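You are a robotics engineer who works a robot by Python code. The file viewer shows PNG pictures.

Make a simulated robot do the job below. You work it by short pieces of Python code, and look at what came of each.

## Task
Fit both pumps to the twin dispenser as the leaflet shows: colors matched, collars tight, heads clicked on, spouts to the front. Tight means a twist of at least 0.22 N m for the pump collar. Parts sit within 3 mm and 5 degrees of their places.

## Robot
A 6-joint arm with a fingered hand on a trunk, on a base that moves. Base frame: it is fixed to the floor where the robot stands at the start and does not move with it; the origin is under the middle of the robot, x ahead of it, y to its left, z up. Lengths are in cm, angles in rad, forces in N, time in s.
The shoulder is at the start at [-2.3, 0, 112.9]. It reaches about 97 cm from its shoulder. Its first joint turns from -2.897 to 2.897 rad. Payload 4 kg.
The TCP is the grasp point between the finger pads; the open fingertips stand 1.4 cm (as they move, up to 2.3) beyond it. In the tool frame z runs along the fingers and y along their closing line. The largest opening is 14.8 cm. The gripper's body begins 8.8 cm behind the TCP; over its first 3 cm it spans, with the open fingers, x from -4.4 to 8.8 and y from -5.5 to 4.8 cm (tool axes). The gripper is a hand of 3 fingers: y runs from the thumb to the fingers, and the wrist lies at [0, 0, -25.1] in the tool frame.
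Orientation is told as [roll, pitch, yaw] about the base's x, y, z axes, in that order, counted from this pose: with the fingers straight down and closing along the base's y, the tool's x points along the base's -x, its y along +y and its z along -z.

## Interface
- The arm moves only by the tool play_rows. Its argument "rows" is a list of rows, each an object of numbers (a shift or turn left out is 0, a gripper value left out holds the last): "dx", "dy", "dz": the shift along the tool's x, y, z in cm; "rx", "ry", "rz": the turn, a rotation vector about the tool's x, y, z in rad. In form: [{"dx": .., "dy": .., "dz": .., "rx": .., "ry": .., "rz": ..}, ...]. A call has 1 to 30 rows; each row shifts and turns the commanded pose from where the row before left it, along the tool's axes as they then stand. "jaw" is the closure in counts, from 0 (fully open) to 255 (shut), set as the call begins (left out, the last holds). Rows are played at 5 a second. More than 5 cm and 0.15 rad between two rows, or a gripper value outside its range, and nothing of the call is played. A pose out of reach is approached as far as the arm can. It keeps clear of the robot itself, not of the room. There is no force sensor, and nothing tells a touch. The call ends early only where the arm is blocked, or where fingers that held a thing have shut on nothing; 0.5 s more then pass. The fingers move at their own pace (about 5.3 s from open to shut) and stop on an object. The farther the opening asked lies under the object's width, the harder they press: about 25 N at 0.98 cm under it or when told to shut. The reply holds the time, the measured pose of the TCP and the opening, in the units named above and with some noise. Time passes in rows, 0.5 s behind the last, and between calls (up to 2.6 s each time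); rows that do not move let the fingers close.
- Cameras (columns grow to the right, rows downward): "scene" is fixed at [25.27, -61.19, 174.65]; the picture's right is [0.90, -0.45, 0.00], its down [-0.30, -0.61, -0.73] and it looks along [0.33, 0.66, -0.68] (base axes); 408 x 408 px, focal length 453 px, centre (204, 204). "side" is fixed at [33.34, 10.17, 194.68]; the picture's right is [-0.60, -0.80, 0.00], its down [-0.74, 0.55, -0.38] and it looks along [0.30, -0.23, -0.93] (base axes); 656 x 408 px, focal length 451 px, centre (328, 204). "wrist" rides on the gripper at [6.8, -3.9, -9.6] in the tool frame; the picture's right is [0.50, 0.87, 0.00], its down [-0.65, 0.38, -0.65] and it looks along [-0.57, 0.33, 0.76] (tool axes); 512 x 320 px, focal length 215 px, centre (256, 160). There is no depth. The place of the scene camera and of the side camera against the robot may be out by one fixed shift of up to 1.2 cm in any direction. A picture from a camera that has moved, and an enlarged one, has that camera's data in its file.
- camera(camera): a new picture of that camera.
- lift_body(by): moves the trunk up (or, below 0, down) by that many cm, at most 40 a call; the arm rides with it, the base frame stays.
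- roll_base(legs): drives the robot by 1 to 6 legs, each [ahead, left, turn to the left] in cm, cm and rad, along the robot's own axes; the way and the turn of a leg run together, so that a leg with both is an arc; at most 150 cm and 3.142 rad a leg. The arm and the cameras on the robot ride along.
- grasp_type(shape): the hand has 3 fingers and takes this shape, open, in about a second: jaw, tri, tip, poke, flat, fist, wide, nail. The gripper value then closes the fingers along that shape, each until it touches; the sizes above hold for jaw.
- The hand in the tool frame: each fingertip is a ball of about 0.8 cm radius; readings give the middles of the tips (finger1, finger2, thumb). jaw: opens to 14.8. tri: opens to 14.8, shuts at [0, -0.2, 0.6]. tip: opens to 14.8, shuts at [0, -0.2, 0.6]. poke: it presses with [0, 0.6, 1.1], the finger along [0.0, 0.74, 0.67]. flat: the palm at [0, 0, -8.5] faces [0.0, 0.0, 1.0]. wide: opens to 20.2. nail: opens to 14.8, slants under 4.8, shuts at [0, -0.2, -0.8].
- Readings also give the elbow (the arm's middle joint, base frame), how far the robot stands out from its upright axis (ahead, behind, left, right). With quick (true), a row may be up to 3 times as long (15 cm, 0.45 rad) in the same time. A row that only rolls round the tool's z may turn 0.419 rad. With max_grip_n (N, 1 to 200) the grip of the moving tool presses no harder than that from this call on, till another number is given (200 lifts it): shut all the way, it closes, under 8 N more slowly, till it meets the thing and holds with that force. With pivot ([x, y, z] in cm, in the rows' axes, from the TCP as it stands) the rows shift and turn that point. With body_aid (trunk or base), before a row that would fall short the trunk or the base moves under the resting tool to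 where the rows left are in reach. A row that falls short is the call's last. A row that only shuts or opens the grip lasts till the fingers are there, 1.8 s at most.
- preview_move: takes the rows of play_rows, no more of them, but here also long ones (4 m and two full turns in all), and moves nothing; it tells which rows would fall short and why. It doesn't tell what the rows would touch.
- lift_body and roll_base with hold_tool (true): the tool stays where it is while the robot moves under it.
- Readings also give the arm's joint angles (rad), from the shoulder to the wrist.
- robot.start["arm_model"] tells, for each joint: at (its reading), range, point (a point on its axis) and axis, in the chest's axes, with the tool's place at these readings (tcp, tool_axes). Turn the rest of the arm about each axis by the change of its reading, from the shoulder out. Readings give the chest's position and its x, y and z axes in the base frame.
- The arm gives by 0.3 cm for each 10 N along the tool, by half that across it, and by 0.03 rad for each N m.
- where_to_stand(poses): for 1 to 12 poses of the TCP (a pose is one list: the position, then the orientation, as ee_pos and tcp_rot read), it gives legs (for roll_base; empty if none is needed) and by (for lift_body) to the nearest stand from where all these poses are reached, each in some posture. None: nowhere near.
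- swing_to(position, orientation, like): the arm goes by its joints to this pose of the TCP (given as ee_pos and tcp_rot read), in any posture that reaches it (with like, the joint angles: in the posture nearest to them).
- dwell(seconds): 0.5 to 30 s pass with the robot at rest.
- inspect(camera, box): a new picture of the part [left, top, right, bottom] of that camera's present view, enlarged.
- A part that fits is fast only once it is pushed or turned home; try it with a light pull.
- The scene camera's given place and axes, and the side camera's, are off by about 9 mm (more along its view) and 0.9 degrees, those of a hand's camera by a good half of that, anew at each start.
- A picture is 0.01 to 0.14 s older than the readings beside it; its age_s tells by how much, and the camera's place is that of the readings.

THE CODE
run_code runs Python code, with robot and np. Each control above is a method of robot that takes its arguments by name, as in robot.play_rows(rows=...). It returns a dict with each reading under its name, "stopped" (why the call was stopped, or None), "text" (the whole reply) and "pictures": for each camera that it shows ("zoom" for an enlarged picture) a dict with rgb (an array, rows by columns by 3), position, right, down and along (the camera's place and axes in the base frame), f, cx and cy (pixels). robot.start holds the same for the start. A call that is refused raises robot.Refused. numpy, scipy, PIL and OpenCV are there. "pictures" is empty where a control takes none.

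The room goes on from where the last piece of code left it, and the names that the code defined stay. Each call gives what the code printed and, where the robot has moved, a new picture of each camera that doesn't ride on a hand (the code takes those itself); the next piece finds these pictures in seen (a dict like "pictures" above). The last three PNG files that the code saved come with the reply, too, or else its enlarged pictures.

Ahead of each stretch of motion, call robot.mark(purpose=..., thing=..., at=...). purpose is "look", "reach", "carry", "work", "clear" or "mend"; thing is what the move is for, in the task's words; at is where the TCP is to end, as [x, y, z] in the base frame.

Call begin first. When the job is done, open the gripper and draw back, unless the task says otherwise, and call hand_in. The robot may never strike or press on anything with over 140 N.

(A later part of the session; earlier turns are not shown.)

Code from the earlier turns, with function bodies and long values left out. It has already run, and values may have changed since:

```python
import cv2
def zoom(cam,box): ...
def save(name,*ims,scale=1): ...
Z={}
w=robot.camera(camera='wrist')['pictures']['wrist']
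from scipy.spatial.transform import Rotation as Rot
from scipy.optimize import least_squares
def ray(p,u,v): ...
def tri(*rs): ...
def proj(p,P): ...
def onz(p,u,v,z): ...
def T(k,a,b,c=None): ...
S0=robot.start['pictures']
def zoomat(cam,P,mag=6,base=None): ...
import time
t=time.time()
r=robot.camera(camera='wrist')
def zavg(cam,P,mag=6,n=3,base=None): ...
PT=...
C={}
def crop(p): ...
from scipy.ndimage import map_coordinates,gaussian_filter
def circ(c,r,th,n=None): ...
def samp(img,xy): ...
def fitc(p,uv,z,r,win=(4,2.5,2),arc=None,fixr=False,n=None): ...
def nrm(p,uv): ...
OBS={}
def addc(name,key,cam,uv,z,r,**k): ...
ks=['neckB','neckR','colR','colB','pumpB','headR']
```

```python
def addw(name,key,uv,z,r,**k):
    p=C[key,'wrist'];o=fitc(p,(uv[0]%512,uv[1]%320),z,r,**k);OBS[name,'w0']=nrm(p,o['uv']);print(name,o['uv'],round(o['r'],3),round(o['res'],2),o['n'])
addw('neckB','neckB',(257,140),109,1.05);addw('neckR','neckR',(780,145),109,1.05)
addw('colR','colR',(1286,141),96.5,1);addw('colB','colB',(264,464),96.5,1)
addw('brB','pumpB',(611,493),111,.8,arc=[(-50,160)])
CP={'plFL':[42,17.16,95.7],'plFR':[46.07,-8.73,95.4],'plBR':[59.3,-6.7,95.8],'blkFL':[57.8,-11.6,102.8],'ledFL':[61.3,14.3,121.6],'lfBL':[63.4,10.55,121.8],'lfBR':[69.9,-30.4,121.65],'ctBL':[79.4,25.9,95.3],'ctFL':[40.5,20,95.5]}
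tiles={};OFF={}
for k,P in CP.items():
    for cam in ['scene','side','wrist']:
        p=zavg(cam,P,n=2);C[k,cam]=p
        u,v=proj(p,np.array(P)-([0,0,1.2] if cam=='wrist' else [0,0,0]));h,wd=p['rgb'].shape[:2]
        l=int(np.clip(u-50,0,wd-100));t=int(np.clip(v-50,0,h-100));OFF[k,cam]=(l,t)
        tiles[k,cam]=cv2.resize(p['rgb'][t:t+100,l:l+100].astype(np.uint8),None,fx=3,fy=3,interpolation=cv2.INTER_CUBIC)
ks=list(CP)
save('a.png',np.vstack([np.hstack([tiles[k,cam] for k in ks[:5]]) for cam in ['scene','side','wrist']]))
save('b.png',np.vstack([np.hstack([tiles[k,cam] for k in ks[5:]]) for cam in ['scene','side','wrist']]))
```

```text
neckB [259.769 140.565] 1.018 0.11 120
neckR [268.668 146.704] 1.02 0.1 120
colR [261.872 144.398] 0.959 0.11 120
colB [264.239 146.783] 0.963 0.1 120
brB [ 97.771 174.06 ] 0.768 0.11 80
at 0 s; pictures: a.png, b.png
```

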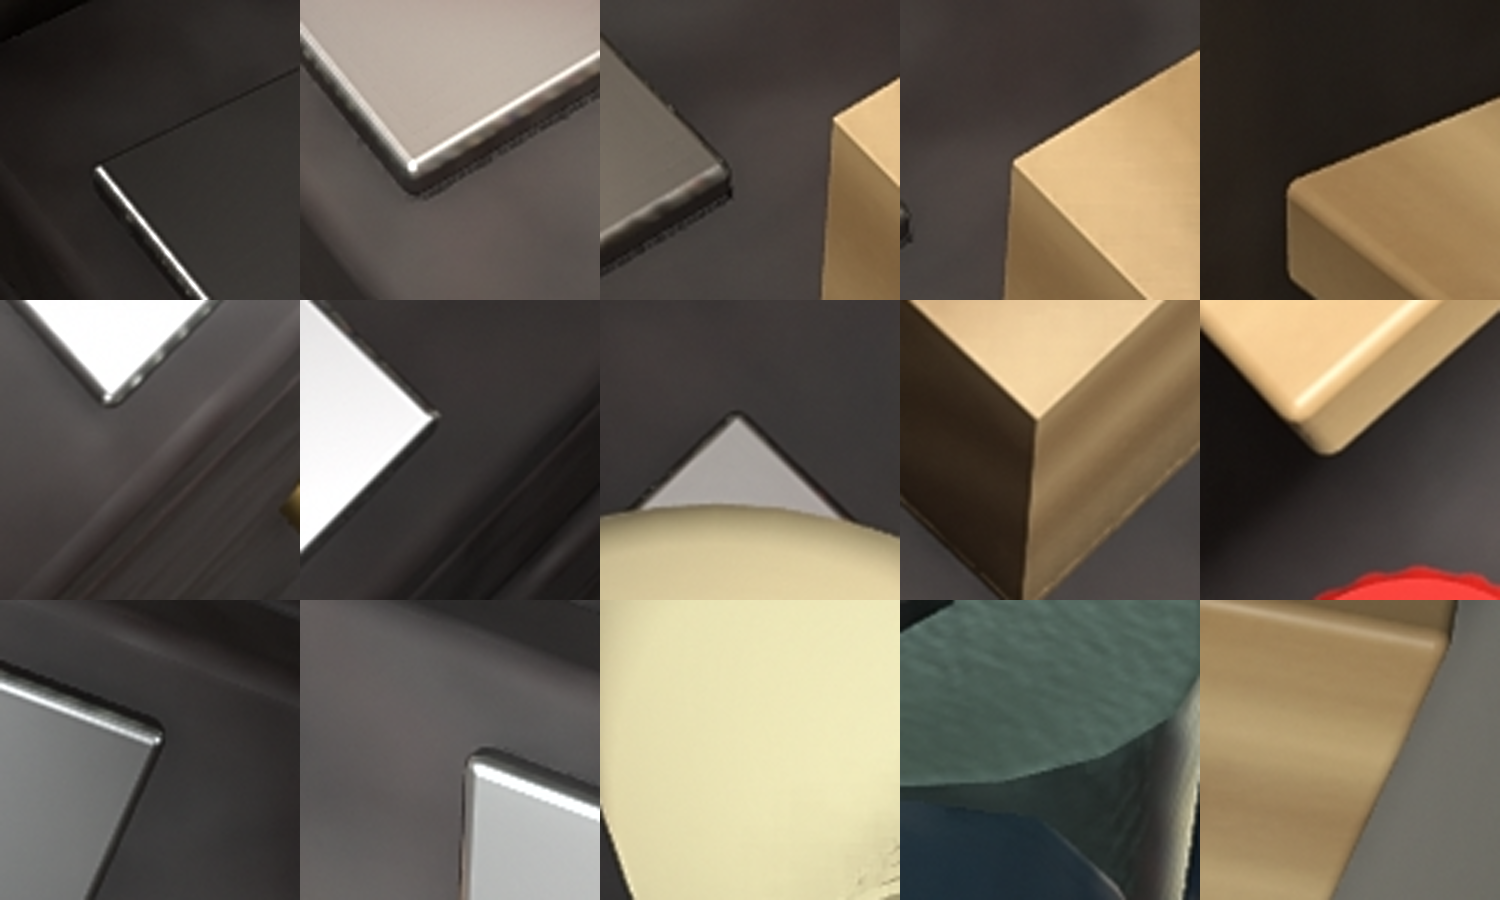

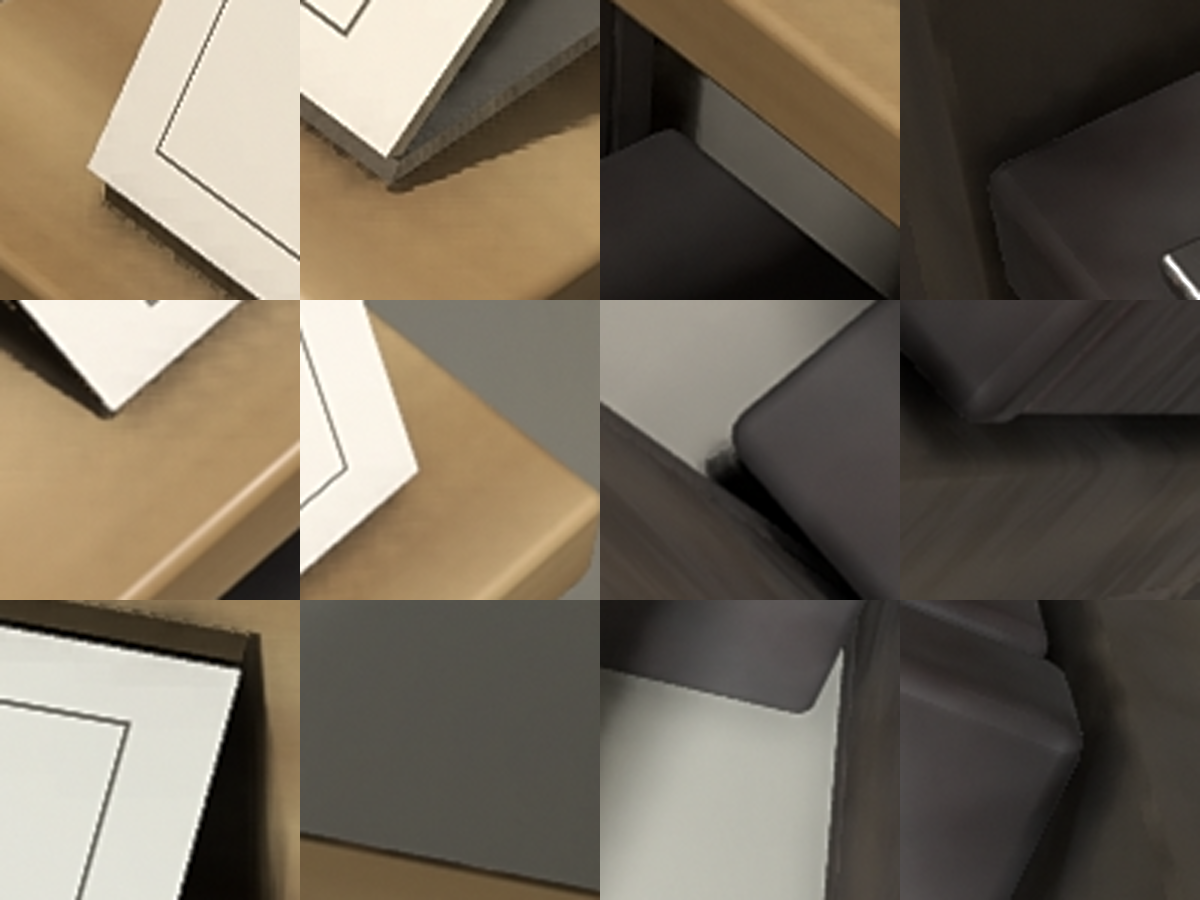

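```python
def addt(k,cam,xy,name=None):
    l,t=OFF[k,cam];OBS[name or k,'w0' if cam=='wrist' else cam]=nrm(C[k,cam],(l+(xy[0]%300)/3,t+(xy[1]%300)/3))
addt('plFL','scene',(103,166));addt('plFL','side',(108,395));addt('plFL','wrist',(153,745))
addt('plFR','scene',(414,160));addt('plFR','side',(430,417));addt('plFR','wrist',(476,774))
addt('plBR','scene',(720,168));addt('plBR','side',(737,416))
addt('blkFL','scene',(1015,162));addt('blkFL','side',(1038,420))
addt('lfBL','scene',(88,167));addt('lfBL','side',(114,412));addt('lfBL','wrist',(241,671))
addt('lfBL','scene',(158,150),'lfBLi');addt('lfBL','side',(151,305),'lfBLi');addt('lfBL','wrist',(130,723),'lfBLi')
addt('lfBR','scene',(387,159));addt('lfBR','side',(419,469))
addt('lfBR','scene',(346,35),'lfBRi');addt('lfBR','side',(346,468),'lfBRi')
addt('ledFL','scene',(1292,190));addt('ledFL','side',(1297,411));addt('ledFL','wrist',(1444,642))
H={}
def zbox(cam,u,v,mag=6,n=2):
    h,wd=S0[cam]['rgb'].shape[:2];bw,bh=wd/mag,h/mag
    l=min(max(u-bw/2,0),wd-bw);t=min(max(v-bh/2,0),h-bh)
    ps=[zoom(cam,[float(l),float(t),float(l+bw),float(t+bh)]) for i in range(n)]
    p=dict(ps[0]);p['rgb']=np.mean([q['rgb'] for q in ps],0);return p
for i,(u,v) in enumerate([(87,85),(70,157),(420,83),(440,155),(256,235),(256,280)]): H['w',i]=zbox('wrist',u,v)
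for i,(u,v) in enumerate([(20,112),(88,98),(66,138)]): H['s',i]=zbox('scene',u,v)
H['d',0]=zbox('side',290,350)
save('a.png',np.vstack([np.hstack([H['w',j]['rgb'] for j in (i,i+2,i+4)]) for i in (0,1)]))
save('b.png',*[H['s',i]['rgb'] for i in range(3)],crop(H['d',0]))
```

```text
at 0 s; pictures: a.png, b.png
```

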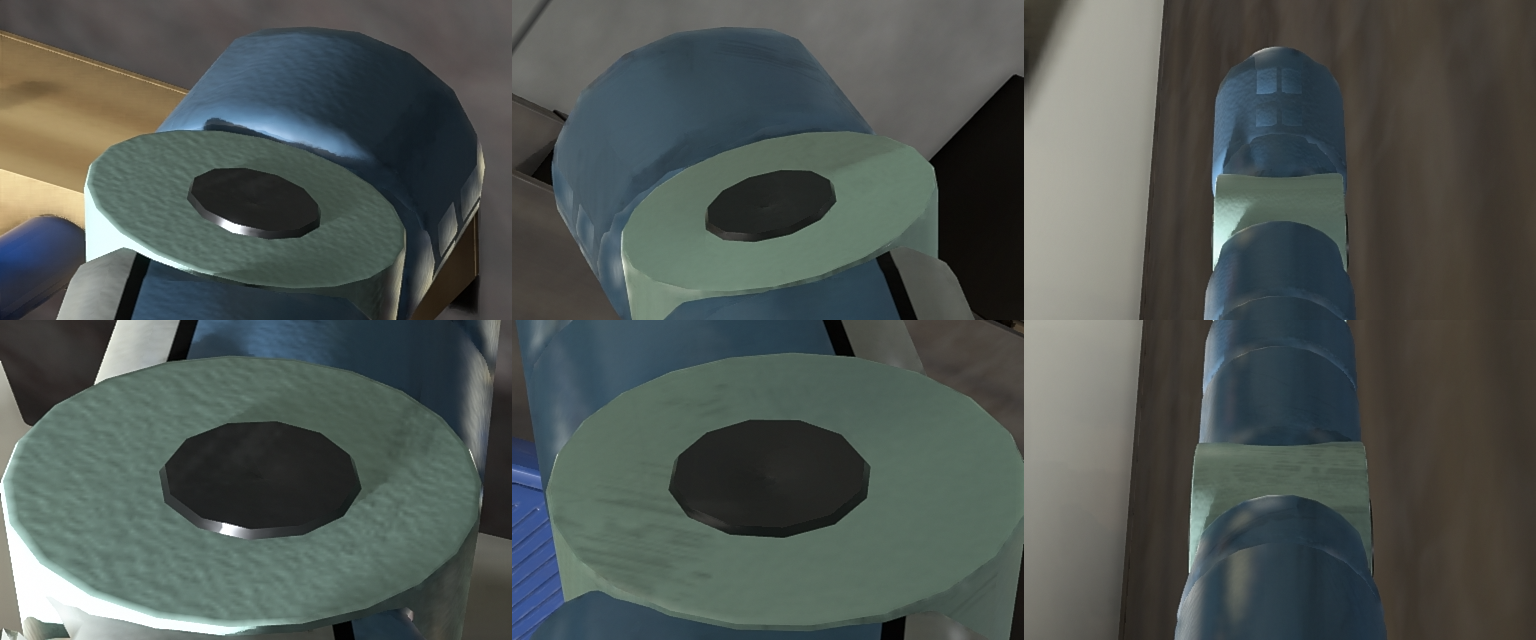

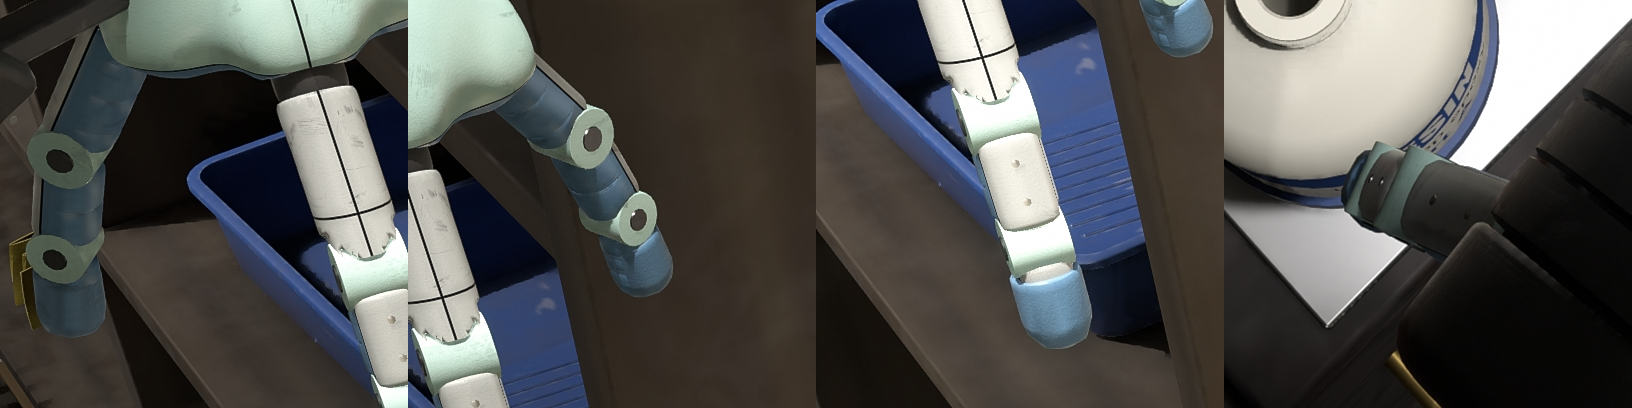

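```python
R0=np.diag([-1.,1,-1])
def Rof(rpy): return Rot.from_euler('xyz',rpy).as_matrix()@R0
def rpyof(R): return Rot.from_matrix(R@R0).as_euler('xyz')
def camR(p): return Rot.from_matrix(np.stack([p['right'],p['down'],p['along']],1)).as_matrix()
def rv(x): return Rot.from_rotvec(x).as_matrix()
# nominal hand-eye
al=np.array([-0.567,0.3274,0.7558]);al/=np.linalg.norm(al);rt=np.array([0.5,np.sqrt(3)/2,0]);rt-=al*(al@rt);HE_R=np.stack([rt,np.cross(al,rt),al],1);HE_t=np.array([6.8,-3.92,-9.6])
print(Rof(robot.start['tcp_rot']).T@camR(w),Rof(robot.start['tcp_rot']).T@(w['position']-robot.start['ee_pos']))
def posefrom(r,wp):
    R1=Rof(r['tcp_rot']);R2=camR(wp)@HE_R.T;R=Rot.from_matrix([R1,R2]).mean().as_matrix()
    return (np.array(r['ee_pos'])+wp['position']-R@HE_t)/2,R
POSE={0:posefrom(robot.start,w)}
HOBS=[] # (pose, cam, state, kind, finger, side, xy, sigma px*f)
FA={'f1':np.radians(30),'f2':np.radians(150),'th':np.radians(270)}
def addh(pose,cam,p,state,kind,fg,s,uv,sg=1.): HOBS.append((pose,cam,state,kind,fg,s,nrm(p,uv),sg/p['f']))
addh(0,'w',H['w',0],'open','A','th',1,(255,200),3);addh(0,'w',H['w',1],'open','B','th',1,(257,157),3)
addh(0,'w',H['w',2],'open','A','f1',-1,(257,203),3);addh(0,'w',H['w',3],'open','B','f1',-1,(259,155),3)
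addh(0,'w',H['w',4],'open','Amid','f2',0,(256,240),2);addh(0,'w',H['w',5],'open','Bmid','f2',0,(257,215),2)
addh(0,'scene',H['s',0],'open','B','f1',-1,(58.5,161));addh(0,'scene',H['s',0],'open','A','f1',-1,(55,260))
addh(0,'scene',H['s',1],'open','B','f2',1,(183.5,139));addh(0,'scene',H['s',1],'open','A','f2',1,(231,220))
addh(0,'scene',H['s',0],'open','tip','f1',0,(71,303),3);addh(0,'scene',H['s',1],'open','tip','f2',0,(234,265),3);addh(0,'scene',H['s',2],'open','tip','th',0,(239,312),3)
TIPR={'open':8.2}
HS={'open':np.array([8.3,-1.2,8.,-4.3])}
EQZ=[('neckB','neckR'),('colR','colB'),('plFL','plFR'),('plFL','plBR'),('lfBL','lfBR'),('lfBLi','lfBRi'),('flR','flB'),('brR','brB')]
XP={};CAL=dict(scene=np.zeros(6),side=np.zeros(6),w=np.zeros(6),sh=np.zeros(3),ww=np.array([.85,.9]));DP={}
TOBS=[];TP={}  # points fixed in the tool: (name,pose,cam,xy,sigma)
SIG={}
def campose(cam,cal,pose=None):
    if cam in('scene','side'):
        return S0[cam]['position']+cal[cam][:3]+cal['sh'],camR0[cam]@rv(cal[cam][3:])
    t,R=pose;return t+R@(HE_t+cal['w'][:3]),R@HE_R@rv(cal['w'][3:])
camR0={c:camR(S0[c]) for c in('scene','side')}
def bundle(verbose=True):
    names=sorted({k for k,c in OBS if sum(1 for k2,c2 in OBS if k2==k)>1})
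    for k in names:
        if k not in XP:
            rs=[]
            for (k2,c),xy in OBS.items():
                if k2==k:
                    t,R=campose(c,CAL,POSE[int(c[1:])] if c[0]=='w' else None);d=R@[*xy,1];rs.append((t,d/np.linalg.norm(d)))
            XP[k]=tri(*rs)[0]
    for i in POSE: DP.setdefault(i,np.zeros(6))
    blocks=[(CAL,k) for k in CAL]+[(XP,k) for k in names]+[(DP,i) for i in POSE]+[(HS,k) for k in HS]+[(TP,k) for k in TP]
    def setx(x):
        j=0
        for D,k in blocks: n=len(D[k]);D[k]=x[j:j+n].copy();j+=n
    def f(x,lab=None):
        setx(x);res=[]
        ps={i:(POSE[i][0]+DP[i][:3],rv(DP[i][3:])@POSE[i][1]) for i in POSE}
        cp={c:campose(c,CAL) for c in('scene','side')};cp.update({'w%d'%i:campose('w',CAL,ps[i]) for i in POSE})
        def pr(c,P): q=(P-cp[c][0])@cp[c][1];return q[:2]/q[2]
        def add(l,v):
            res.append(np.atleast_1d(v))
            if lab is not None: lab.append((l,np.atleast_1d(v)))
        for (k,c),xy in OBS.items():
            if k in names: add((k,c),(pr(c,XP[k])-xy)*(1292 if c[0]=='w' else 2712)/SIG.get(k,0.4 if k[:2] in('ne','co','br') else 1.))
        for pose,c,st,kind,fg,s,xy,sg in HOBS:
            a=FA[fg];er=np.array([np.cos(a),np.sin(a),0]);et=np.array([-np.sin(a),np.cos(a),0]);h=HS[st]
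            if kind=='tip': q=er*TIPR[st]+[0,0,.6]
            elif kind[0]=='A': q=er*h[0]+[0,0,h[1]]+s*CAL['ww'][0]*et
            else: q=er*h[2]+[0,0,h[3]]+s*CAL['ww'][1]*et
            d=(pr('w%d'%pose if c=='w' else c,ps[pose][0]+ps[pose][1]@q)-xy)/sg
            add((pose,c,kind,fg),d[:1] if kind.endswith('mid') else d)
        for k,pose,c,xy,sg in TOBS:
            add((k,pose,c),(pr('w%d'%pose if c=='w' else c,ps[pose][0]+ps[pose][1]@TP[k])-xy)/sg)
        for a,b in EQZ: add((a,b),(XP[a][2]-XP[b][2])/.02)
        for c in('scene','side'): add(c,np.r_[CAL[c][:3]@camR0[c]/[.45,.45,.8],CAL[c][3:]/.009])
        add('w',CAL['w']/[.3,.3,.3,.005,.005,.005]);add('sh',CAL['sh']/.5);add('ww',(CAL['ww']-[.85,.9])/.15)
        for i in POSE: add(('pose',i),DP[i]/[.04,.04,.04,.001,.001,.001])
        for fn in EXTRA: add(fn.__name__,fn(ps))
        return np.concatenate(res)
    o=least_squares(f,np.concatenate([D[k] for D,k in blocks]),loss='soft_l1',f_scale=2,x_scale='jac',max_nfev=40)
    lab=[];f(o.x,lab);sd=np.sqrt(np.diag(np.linalg.pinv(o.jac.T@o.jac)));j=0
    print('cost',o.cost,len(o.fun),len(o.x))
    for D,k in blocks:
        n=len(D[k])
        if verbose or D is CAL: print(k,D[k],'+-',sd[j:j+n][:3], ('uv',loc(D[k])) if D is XP else '')
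        j+=n
    for l,v in lab:
        if abs(v).max()>2: print('  big',l,v)
EXTRA=[]
YAW=0.155
def loc(P): return rv([0,0,-YAW])@np.asarray(P)
def glo(P): return rv([0,0,YAW])@np.asarray(P,float)
bundle()
```

```text
[[ 0.499 -0.656 -0.567]
 [ 0.867  0.377  0.327]
 [-0.001 -0.654  0.756]] [ 6.934 -3.793 -9.597]
cost 17.439606162302386 149 84
scene [ 0.952  0.259 -0.728 -0.009  0.001  0.01 ] +- [0.35  0.449 0.419] 
side [-0.43   0.156 -0.388 -0.002 -0.003 -0.012] +- [0.337 0.333 0.471] 
w [ 0.146 -0.07   0.244 -0.002  0.002  0.006] +- [0.049 0.033 0.085] 
sh [ 0.202  0.009 -0.733] +- [0.341 0.328 0.412] 
ww [0.803 0.911] +- [0.061 0.091] 
blkFL [ 58.327 -11.548 100.286] +- [0.175 0.14  0.22 ] ('uv', array([ 55.845, -20.414, 100.286]))
brB [ 61.655 -20.094 109.389] +- [0.185 0.181 0.162] ('uv', array([ 57.814, -29.371, 109.389]))
brR [ 60.736 -14.185 109.39 ] +- [0.179 0.15  0.161] ('uv', array([ 57.818, -23.391, 109.39 ]))
colB [63.086  8.956 94.222] +- [0.209 0.095 0.257] ('uv', array([63.713, -0.89 , 94.222]))
colR [67.046 17.831 94.223] +- [0.236 0.124 0.259] ('uv', array([68.995,  7.267, 94.223]))
flB [ 61.661 -20.086 106.093] +- [0.189 0.183 0.183] ('uv', array([ 57.82 , -29.365, 106.093]))
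flR [ 60.737 -14.175 106.093] +- [0.183 0.152 0.183] ('uv', array([ 57.821, -23.382, 106.093]))
ledFL [ 62.236  15.177 118.246] +- [0.186 0.089 0.127] ('uv', array([ 63.833,   5.387, 118.246]))
lfBL [ 64.2    11.209 118.911] +- [0.195 0.081 0.125] ('uv', array([ 65.161,   1.164, 118.911]))
lfBLi [ 64.681  10.36  119.489] +- [0.198 0.08  0.123] ('uv', array([ 65.505,   0.25 , 119.489]))
lfBR [ 70.706 -30.174 118.909] +- [0.238 0.24  0.125] ('uv', array([ 65.2  , -40.728, 118.909]))
lfBRi [ 70.901 -29.222 119.488] +- [0.238 0.235 0.123] ('uv', array([ 65.54 , -39.817, 119.488]))
neckB [ 50.126  11.905 107.308] +- [0.124 0.075 0.167] ('uv', array([ 51.363,   4.023, 107.308]))
neckR [ 52.114  -0.901 107.307] +- [0.132 0.084 0.166] ('uv', array([ 51.35 ,  -8.935, 107.307]))
plBR [59.893 -6.61  93.008] +- [0.193 0.124 0.256] ('uv', array([ 58.154, -15.777,  93.008]))
plFL [42.348 17.594 93.011] +- [0.114 0.11  0.255] ('uv', array([44.556, 10.845, 93.011]))
plFR [46.435 -8.665 93.016] +- [0.122 0.122 0.254] ('uv', array([ 44.541, -15.729,  93.016]))
0 [-0.001 -0.     0.004 -0.    -0.    -0.   ] +- [0.04 0.04 0.04] 
open [ 7.805 -1.417  6.606 -4.652] +- [0.066 0.081 0.066] 
  big (0, 'w', 'A', 'th') [2.677 0.329]
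at 0 s; pictures: none, as the robot has not moved
```

```python
def cal(p,cam,pose=None):
    if isinstance(pose,int): pose=(POSE[pose][0]+DP[pose][:3],rv(DP[pose][3:])@POSE[pose][1]) if pose in DP else POSE[pose]
    t,R=campose(cam,CAL,pose);q=dict(p);q.update(position=t,right=R[:,0],down=R[:,1],along=R[:,2]);return q
def draw(p,curves,sc=2,gain=1,cols=[(0,255,0),(255,255,0),(255,0,255),(0,255,255),(255,128,0),(255,255,255)]):
    a=cv2.resize((255*np.clip(p['rgb']/255.,0,1)**(1/gain)).astype(np.uint8),None,fx=sc,fy=sc,interpolation=cv2.INTER_CUBIC)
    for i,c in enumerate(curves):
        c=np.atleast_2d(c);c=c[(c-p['position'])@p['along']>.5]
        if len(c)==0: continue
        q=np.round((proj(p,c)*sc-.5)*16).astype(np.int32)
        if len(q)==1: cv2.circle(a,tuple(int(x) for x in q[0]),40,cols[i%len(cols)],1,cv2.LINE_AA,4)
        else: cv2.polylines(a,[q],False,cols[i%len(cols)],1,cv2.LINE_AA,4)
    return a
TH=np.linspace(0,2*np.pi,73)
def heightat(p,uv,xy):
    o,d=ray(p,*uv);s=(np.array(xy[:2])-o[:2])@d[:2]/(d[:2]@d[:2]);return o+s*d
p=cal(C['pumpR','side'],'side');print('block foot',heightat(p,(169+124,409),XP['blkFL']))
p=cal(Z['s_rack'],'scene');print('block foot',heightat(p,(112/1.5,277/1.5),XP['blkFL']))
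for cam,ps,arc in [('scene',None,[(220,320)]),('wrist',0,[(40,130)])]:
    p=cal(C['colR',cam],cam,ps);o=fitc(p,proj(p,XP['colR']),XP['colR'][2],2.2,arc=[(20,160)] if cam=='scene' else [(200,340)]);print(o['c'],o['r'])
c=XP['colR']
ims=[draw(cal(C['colR',cam],cam,0),[circ(c,2.25,TH),circ(c-[0,0,1.8],2.25,TH)],3) for cam in('scene','wrist')]
save('a.png',ims[0][400:900,350:850],ims[1][150:650,500:1050])
cv=[np.array([glo([u,v,z]) for z in np.linspace(40,190,30)]) for u,v in[(43,15),(82,15)]]
save('b.png',draw(cal(S0['scene'],'scene'),cv,2,2.2),draw(cal(w,'wrist',0),cv,2,1.7))
save('c.png',draw(cal(S0['side'],'side'),cv,2,2.2))
```

```text
block foot [ 58.308 -11.569  92.903]
block foot [ 58.344 -11.559  92.679]
[67.016 17.777 94.223] 2.2130482458091665
[66.973 17.803 94.223] 2.238599453161971
at 0 s; pictures: a.png, b.png, c.png
```

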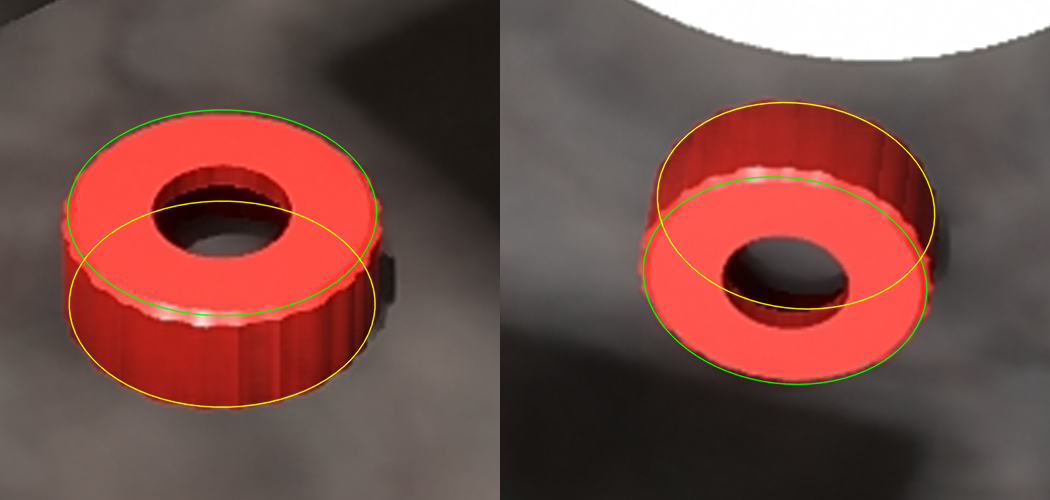

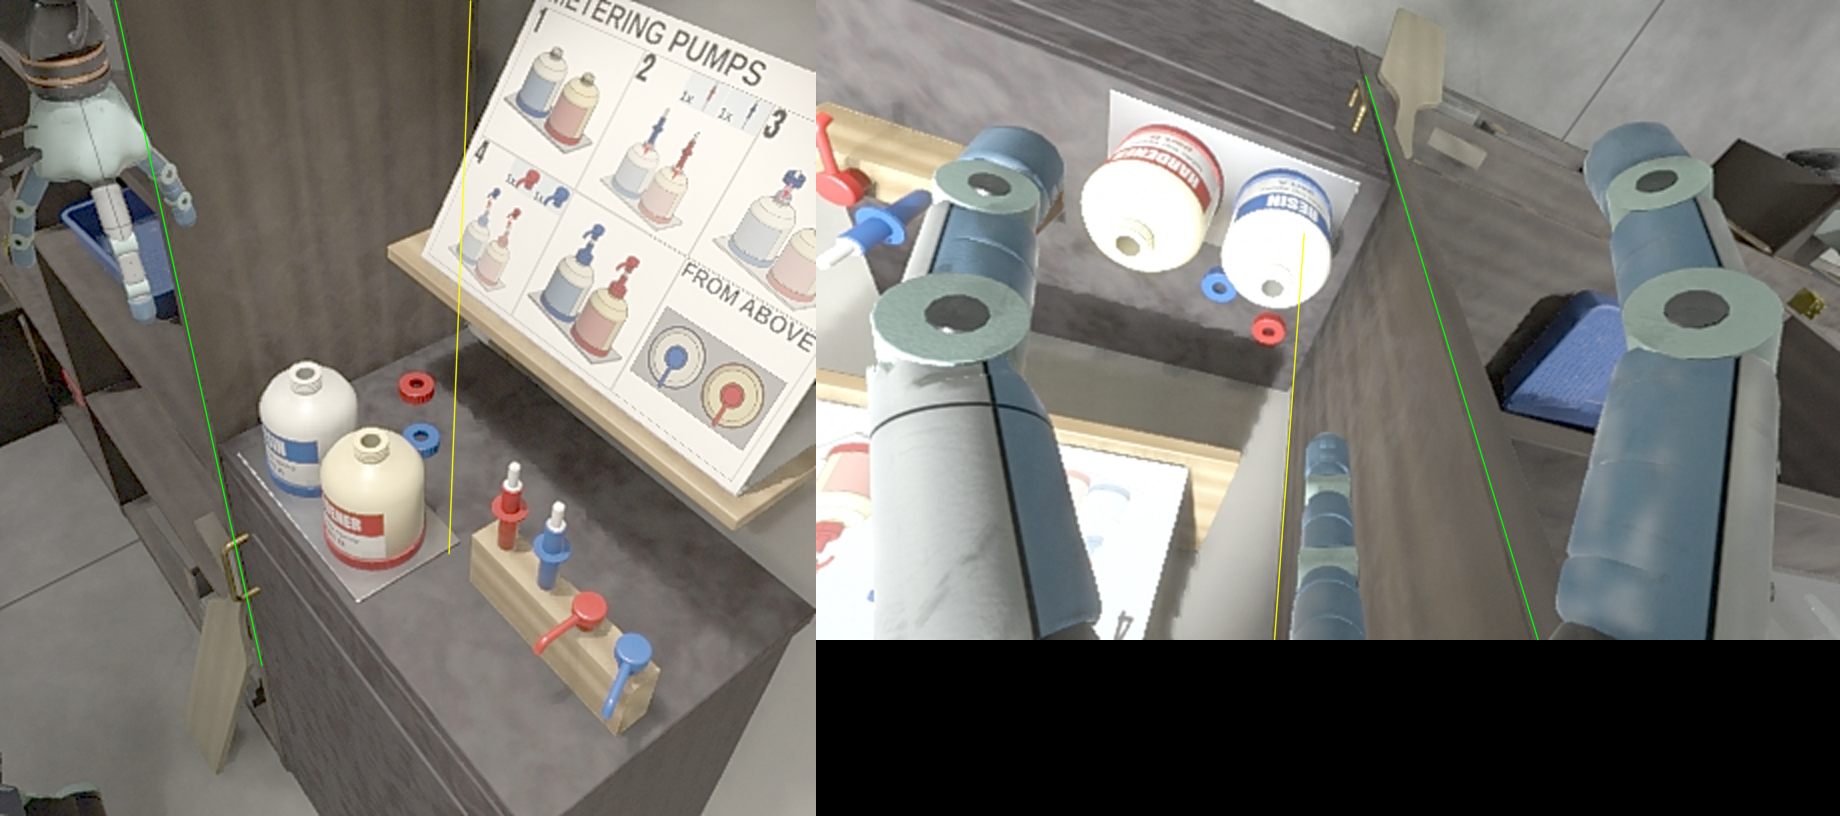

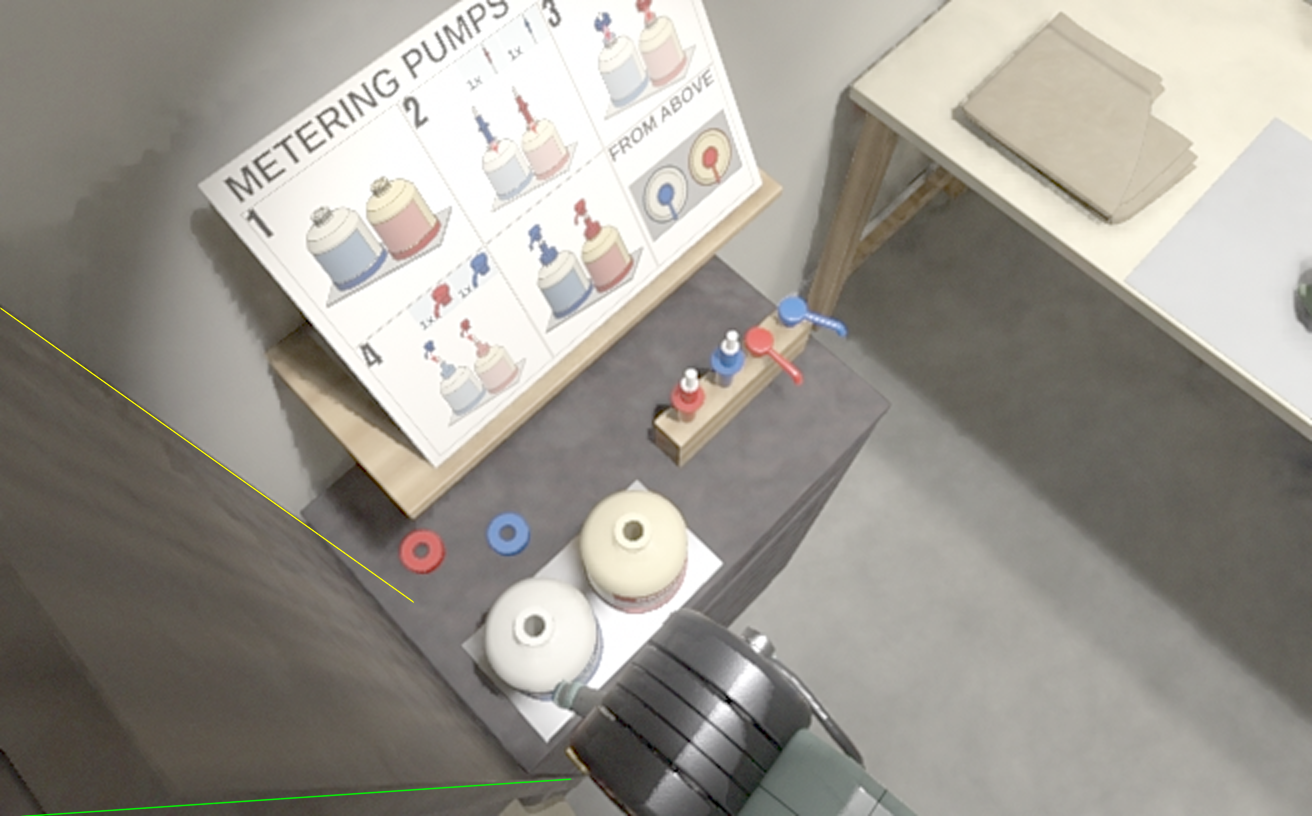

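```python
def az(p,u,v):
    o,d=ray(p,u,v);d=d.copy();d[2]=0;o=o.copy();o[2]=0;return o,d/np.linalg.norm(d)
sc_,sd_,w_=cal(S0['scene'],'scene'),cal(S0['side'],'side'),cal(w,'wrist',0)
P,e=tri(az(sc_,479/2,20),az(sd_,0,318/2),az(cal(C['ctBL','wrist'],'wrist',0),OFF['ctBL','wrist'][0]+226/3,OFF['ctBL','wrist'][1]+295/3));print('cab back',loc(P),e)
P,e=tri(az(sc_,107/2,0),az(w_,742/2,620/2));print('cab front',loc(P),e)
t0,Rt=POSE[0]
p=cal(zoom('scene',[0,0,110,110]),'scene')
cv=[circ(t0+[0,0,s],r,TH) for s,r in[(9,4.8),(13.6,3.6),(15,3.7),(17.5,3.7),(19,4)]]
cv.append(t0+Rt@(HE_t+CAL['w'][:3]))
a=draw(p,cv,2.4,1.5)
p2=cal(zoom('side',[260,280,466,408]),'side')
ch=np.array(robot.start['chest position']);CA=np.array(robot.start['chest axes']).T;AM=robot.start['arm_model']
J=[ch+CA@np.array(q) for q in AM['point']];AX=[CA@np.array(q) for q in AM['axis']];print(np.array(J),np.array(AX),ch+CA@AM['tcp'])
W=t0+[0,0,25.1]
cv=[circ(W+AX[5]*s,4.2,TH,AX[5]) for s in(-4,0,4)]+[np.array([W,J[4]])]
save('a.png',a);save('b.png',draw(p2,cv,2,1.5))
```

```text
cab back [84.022 15.64   0.   ] [0.02, 0.3, 0.32]
cab front [42.619 15.962  0.   ] [0.0, 0.0]
[[ -4.462   0.01   96.263]
 [ -2.305   0.01  112.874]
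 [ -2.623  -0.47  124.088]
 [  0.321  -0.59  150.409]
 [ 10.907   2.11  154.581]
 [ 33.598   8.18  155.365]
 [ 33.606   8.18  148.365]] [[-0.129  0.    -0.992]
 [-0.26   0.965  0.034]
 [ 0.     0.     0.   ]
 [-0.26   0.965  0.034]
 [ 0.965  0.259  0.033]
 [-0.259  0.966 -0.   ]
 [ 0.001  0.    -1.   ]] [ 33.609   8.18  130.294]
at 0 s; pictures: a.png, b.png
```

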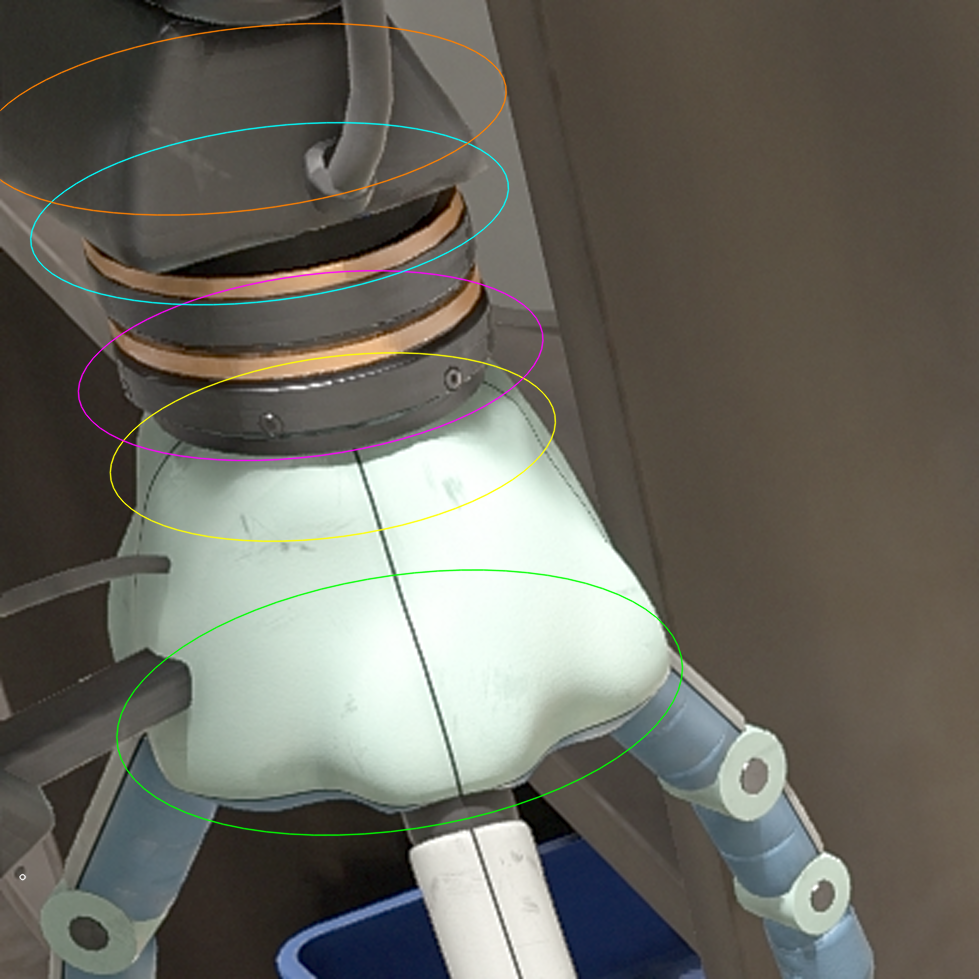

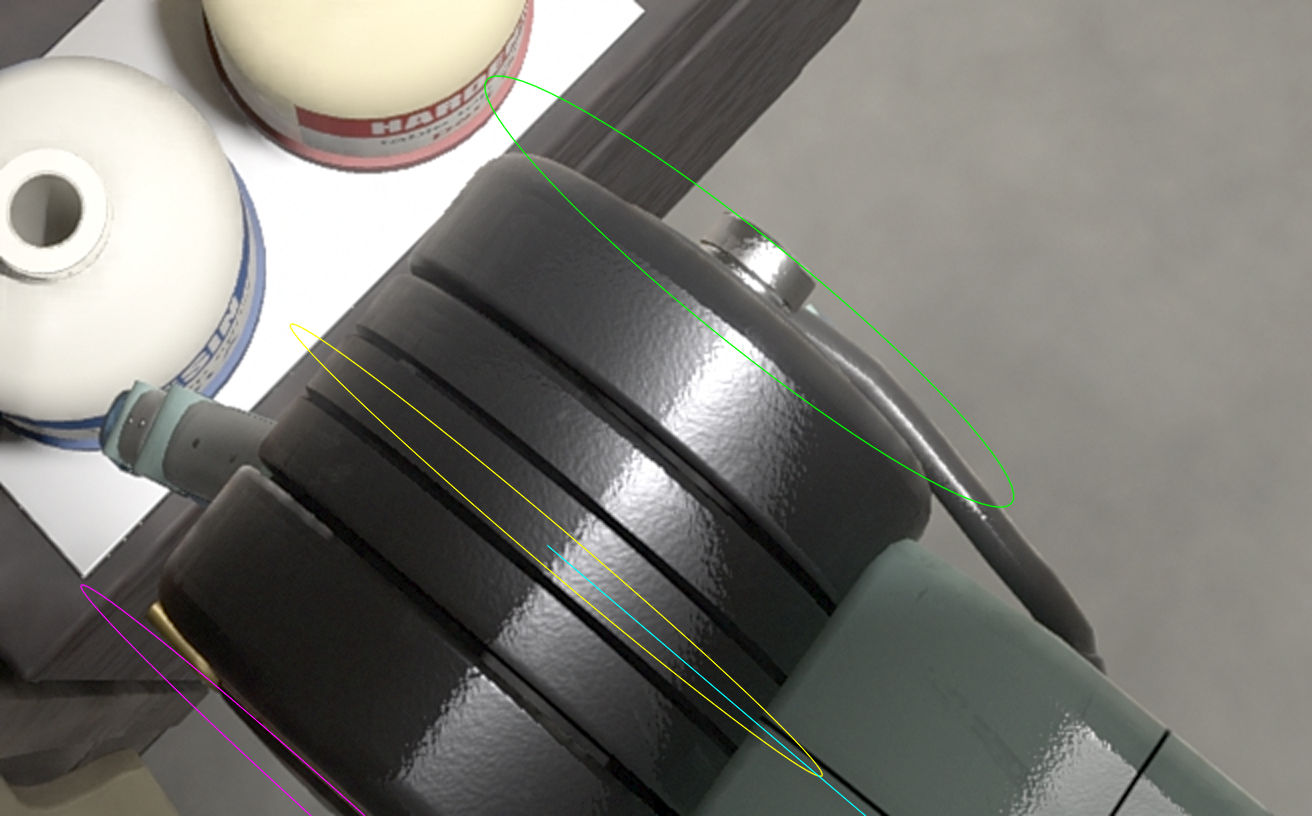

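```python
def yawR(a): return rv([0,0,a])@R0
ps=[[*glo(q),0,0,0] for q in [(57.8,-29.4,108),(57.8,-29.4,118),(51.4,4,125),(57.8,-40.4,102),(57.8,-40.4,108),(51.4,4,106)]]
ps.append([*glo((67,10.9,93.7)),0,0,0])
print(robot.where_to_stand(poses=[[float(x) for x in p] for p in ps])['text'])
p=cal(zoom('scene',[0,248,160,408]),'scene')
cv=[np.array([[x,y,0] for y in np.linspace(-30,60,20)]) for x in(0,10,20,30,40)]+[np.array([[x,y,0] for x in np.linspace(-30,60,20)]) for y in(30,)]
save('a.png',draw(p,cv,2.4,1.6))
p=cal(zoom('wrist',[200,0,400,125]),'wrist',0)
save('b.png',draw(p,cv,2.4,1.3))
print('handle',loc(tri(ray(sc_,112,273),ray(w_,545/2,82/2))[0]),'paddle',loc(tri(ray(sc_,108,385),ray(w_,581/2,10/2))[0]))
```

```text
legs: [[15.0, -7.5, 0.0]]
by: 0.0
handle [38.236  8.482 81.121] paddle [32.059 21.691  4.411]
at 0 s; pictures: scene, side, a.png, b.png
```

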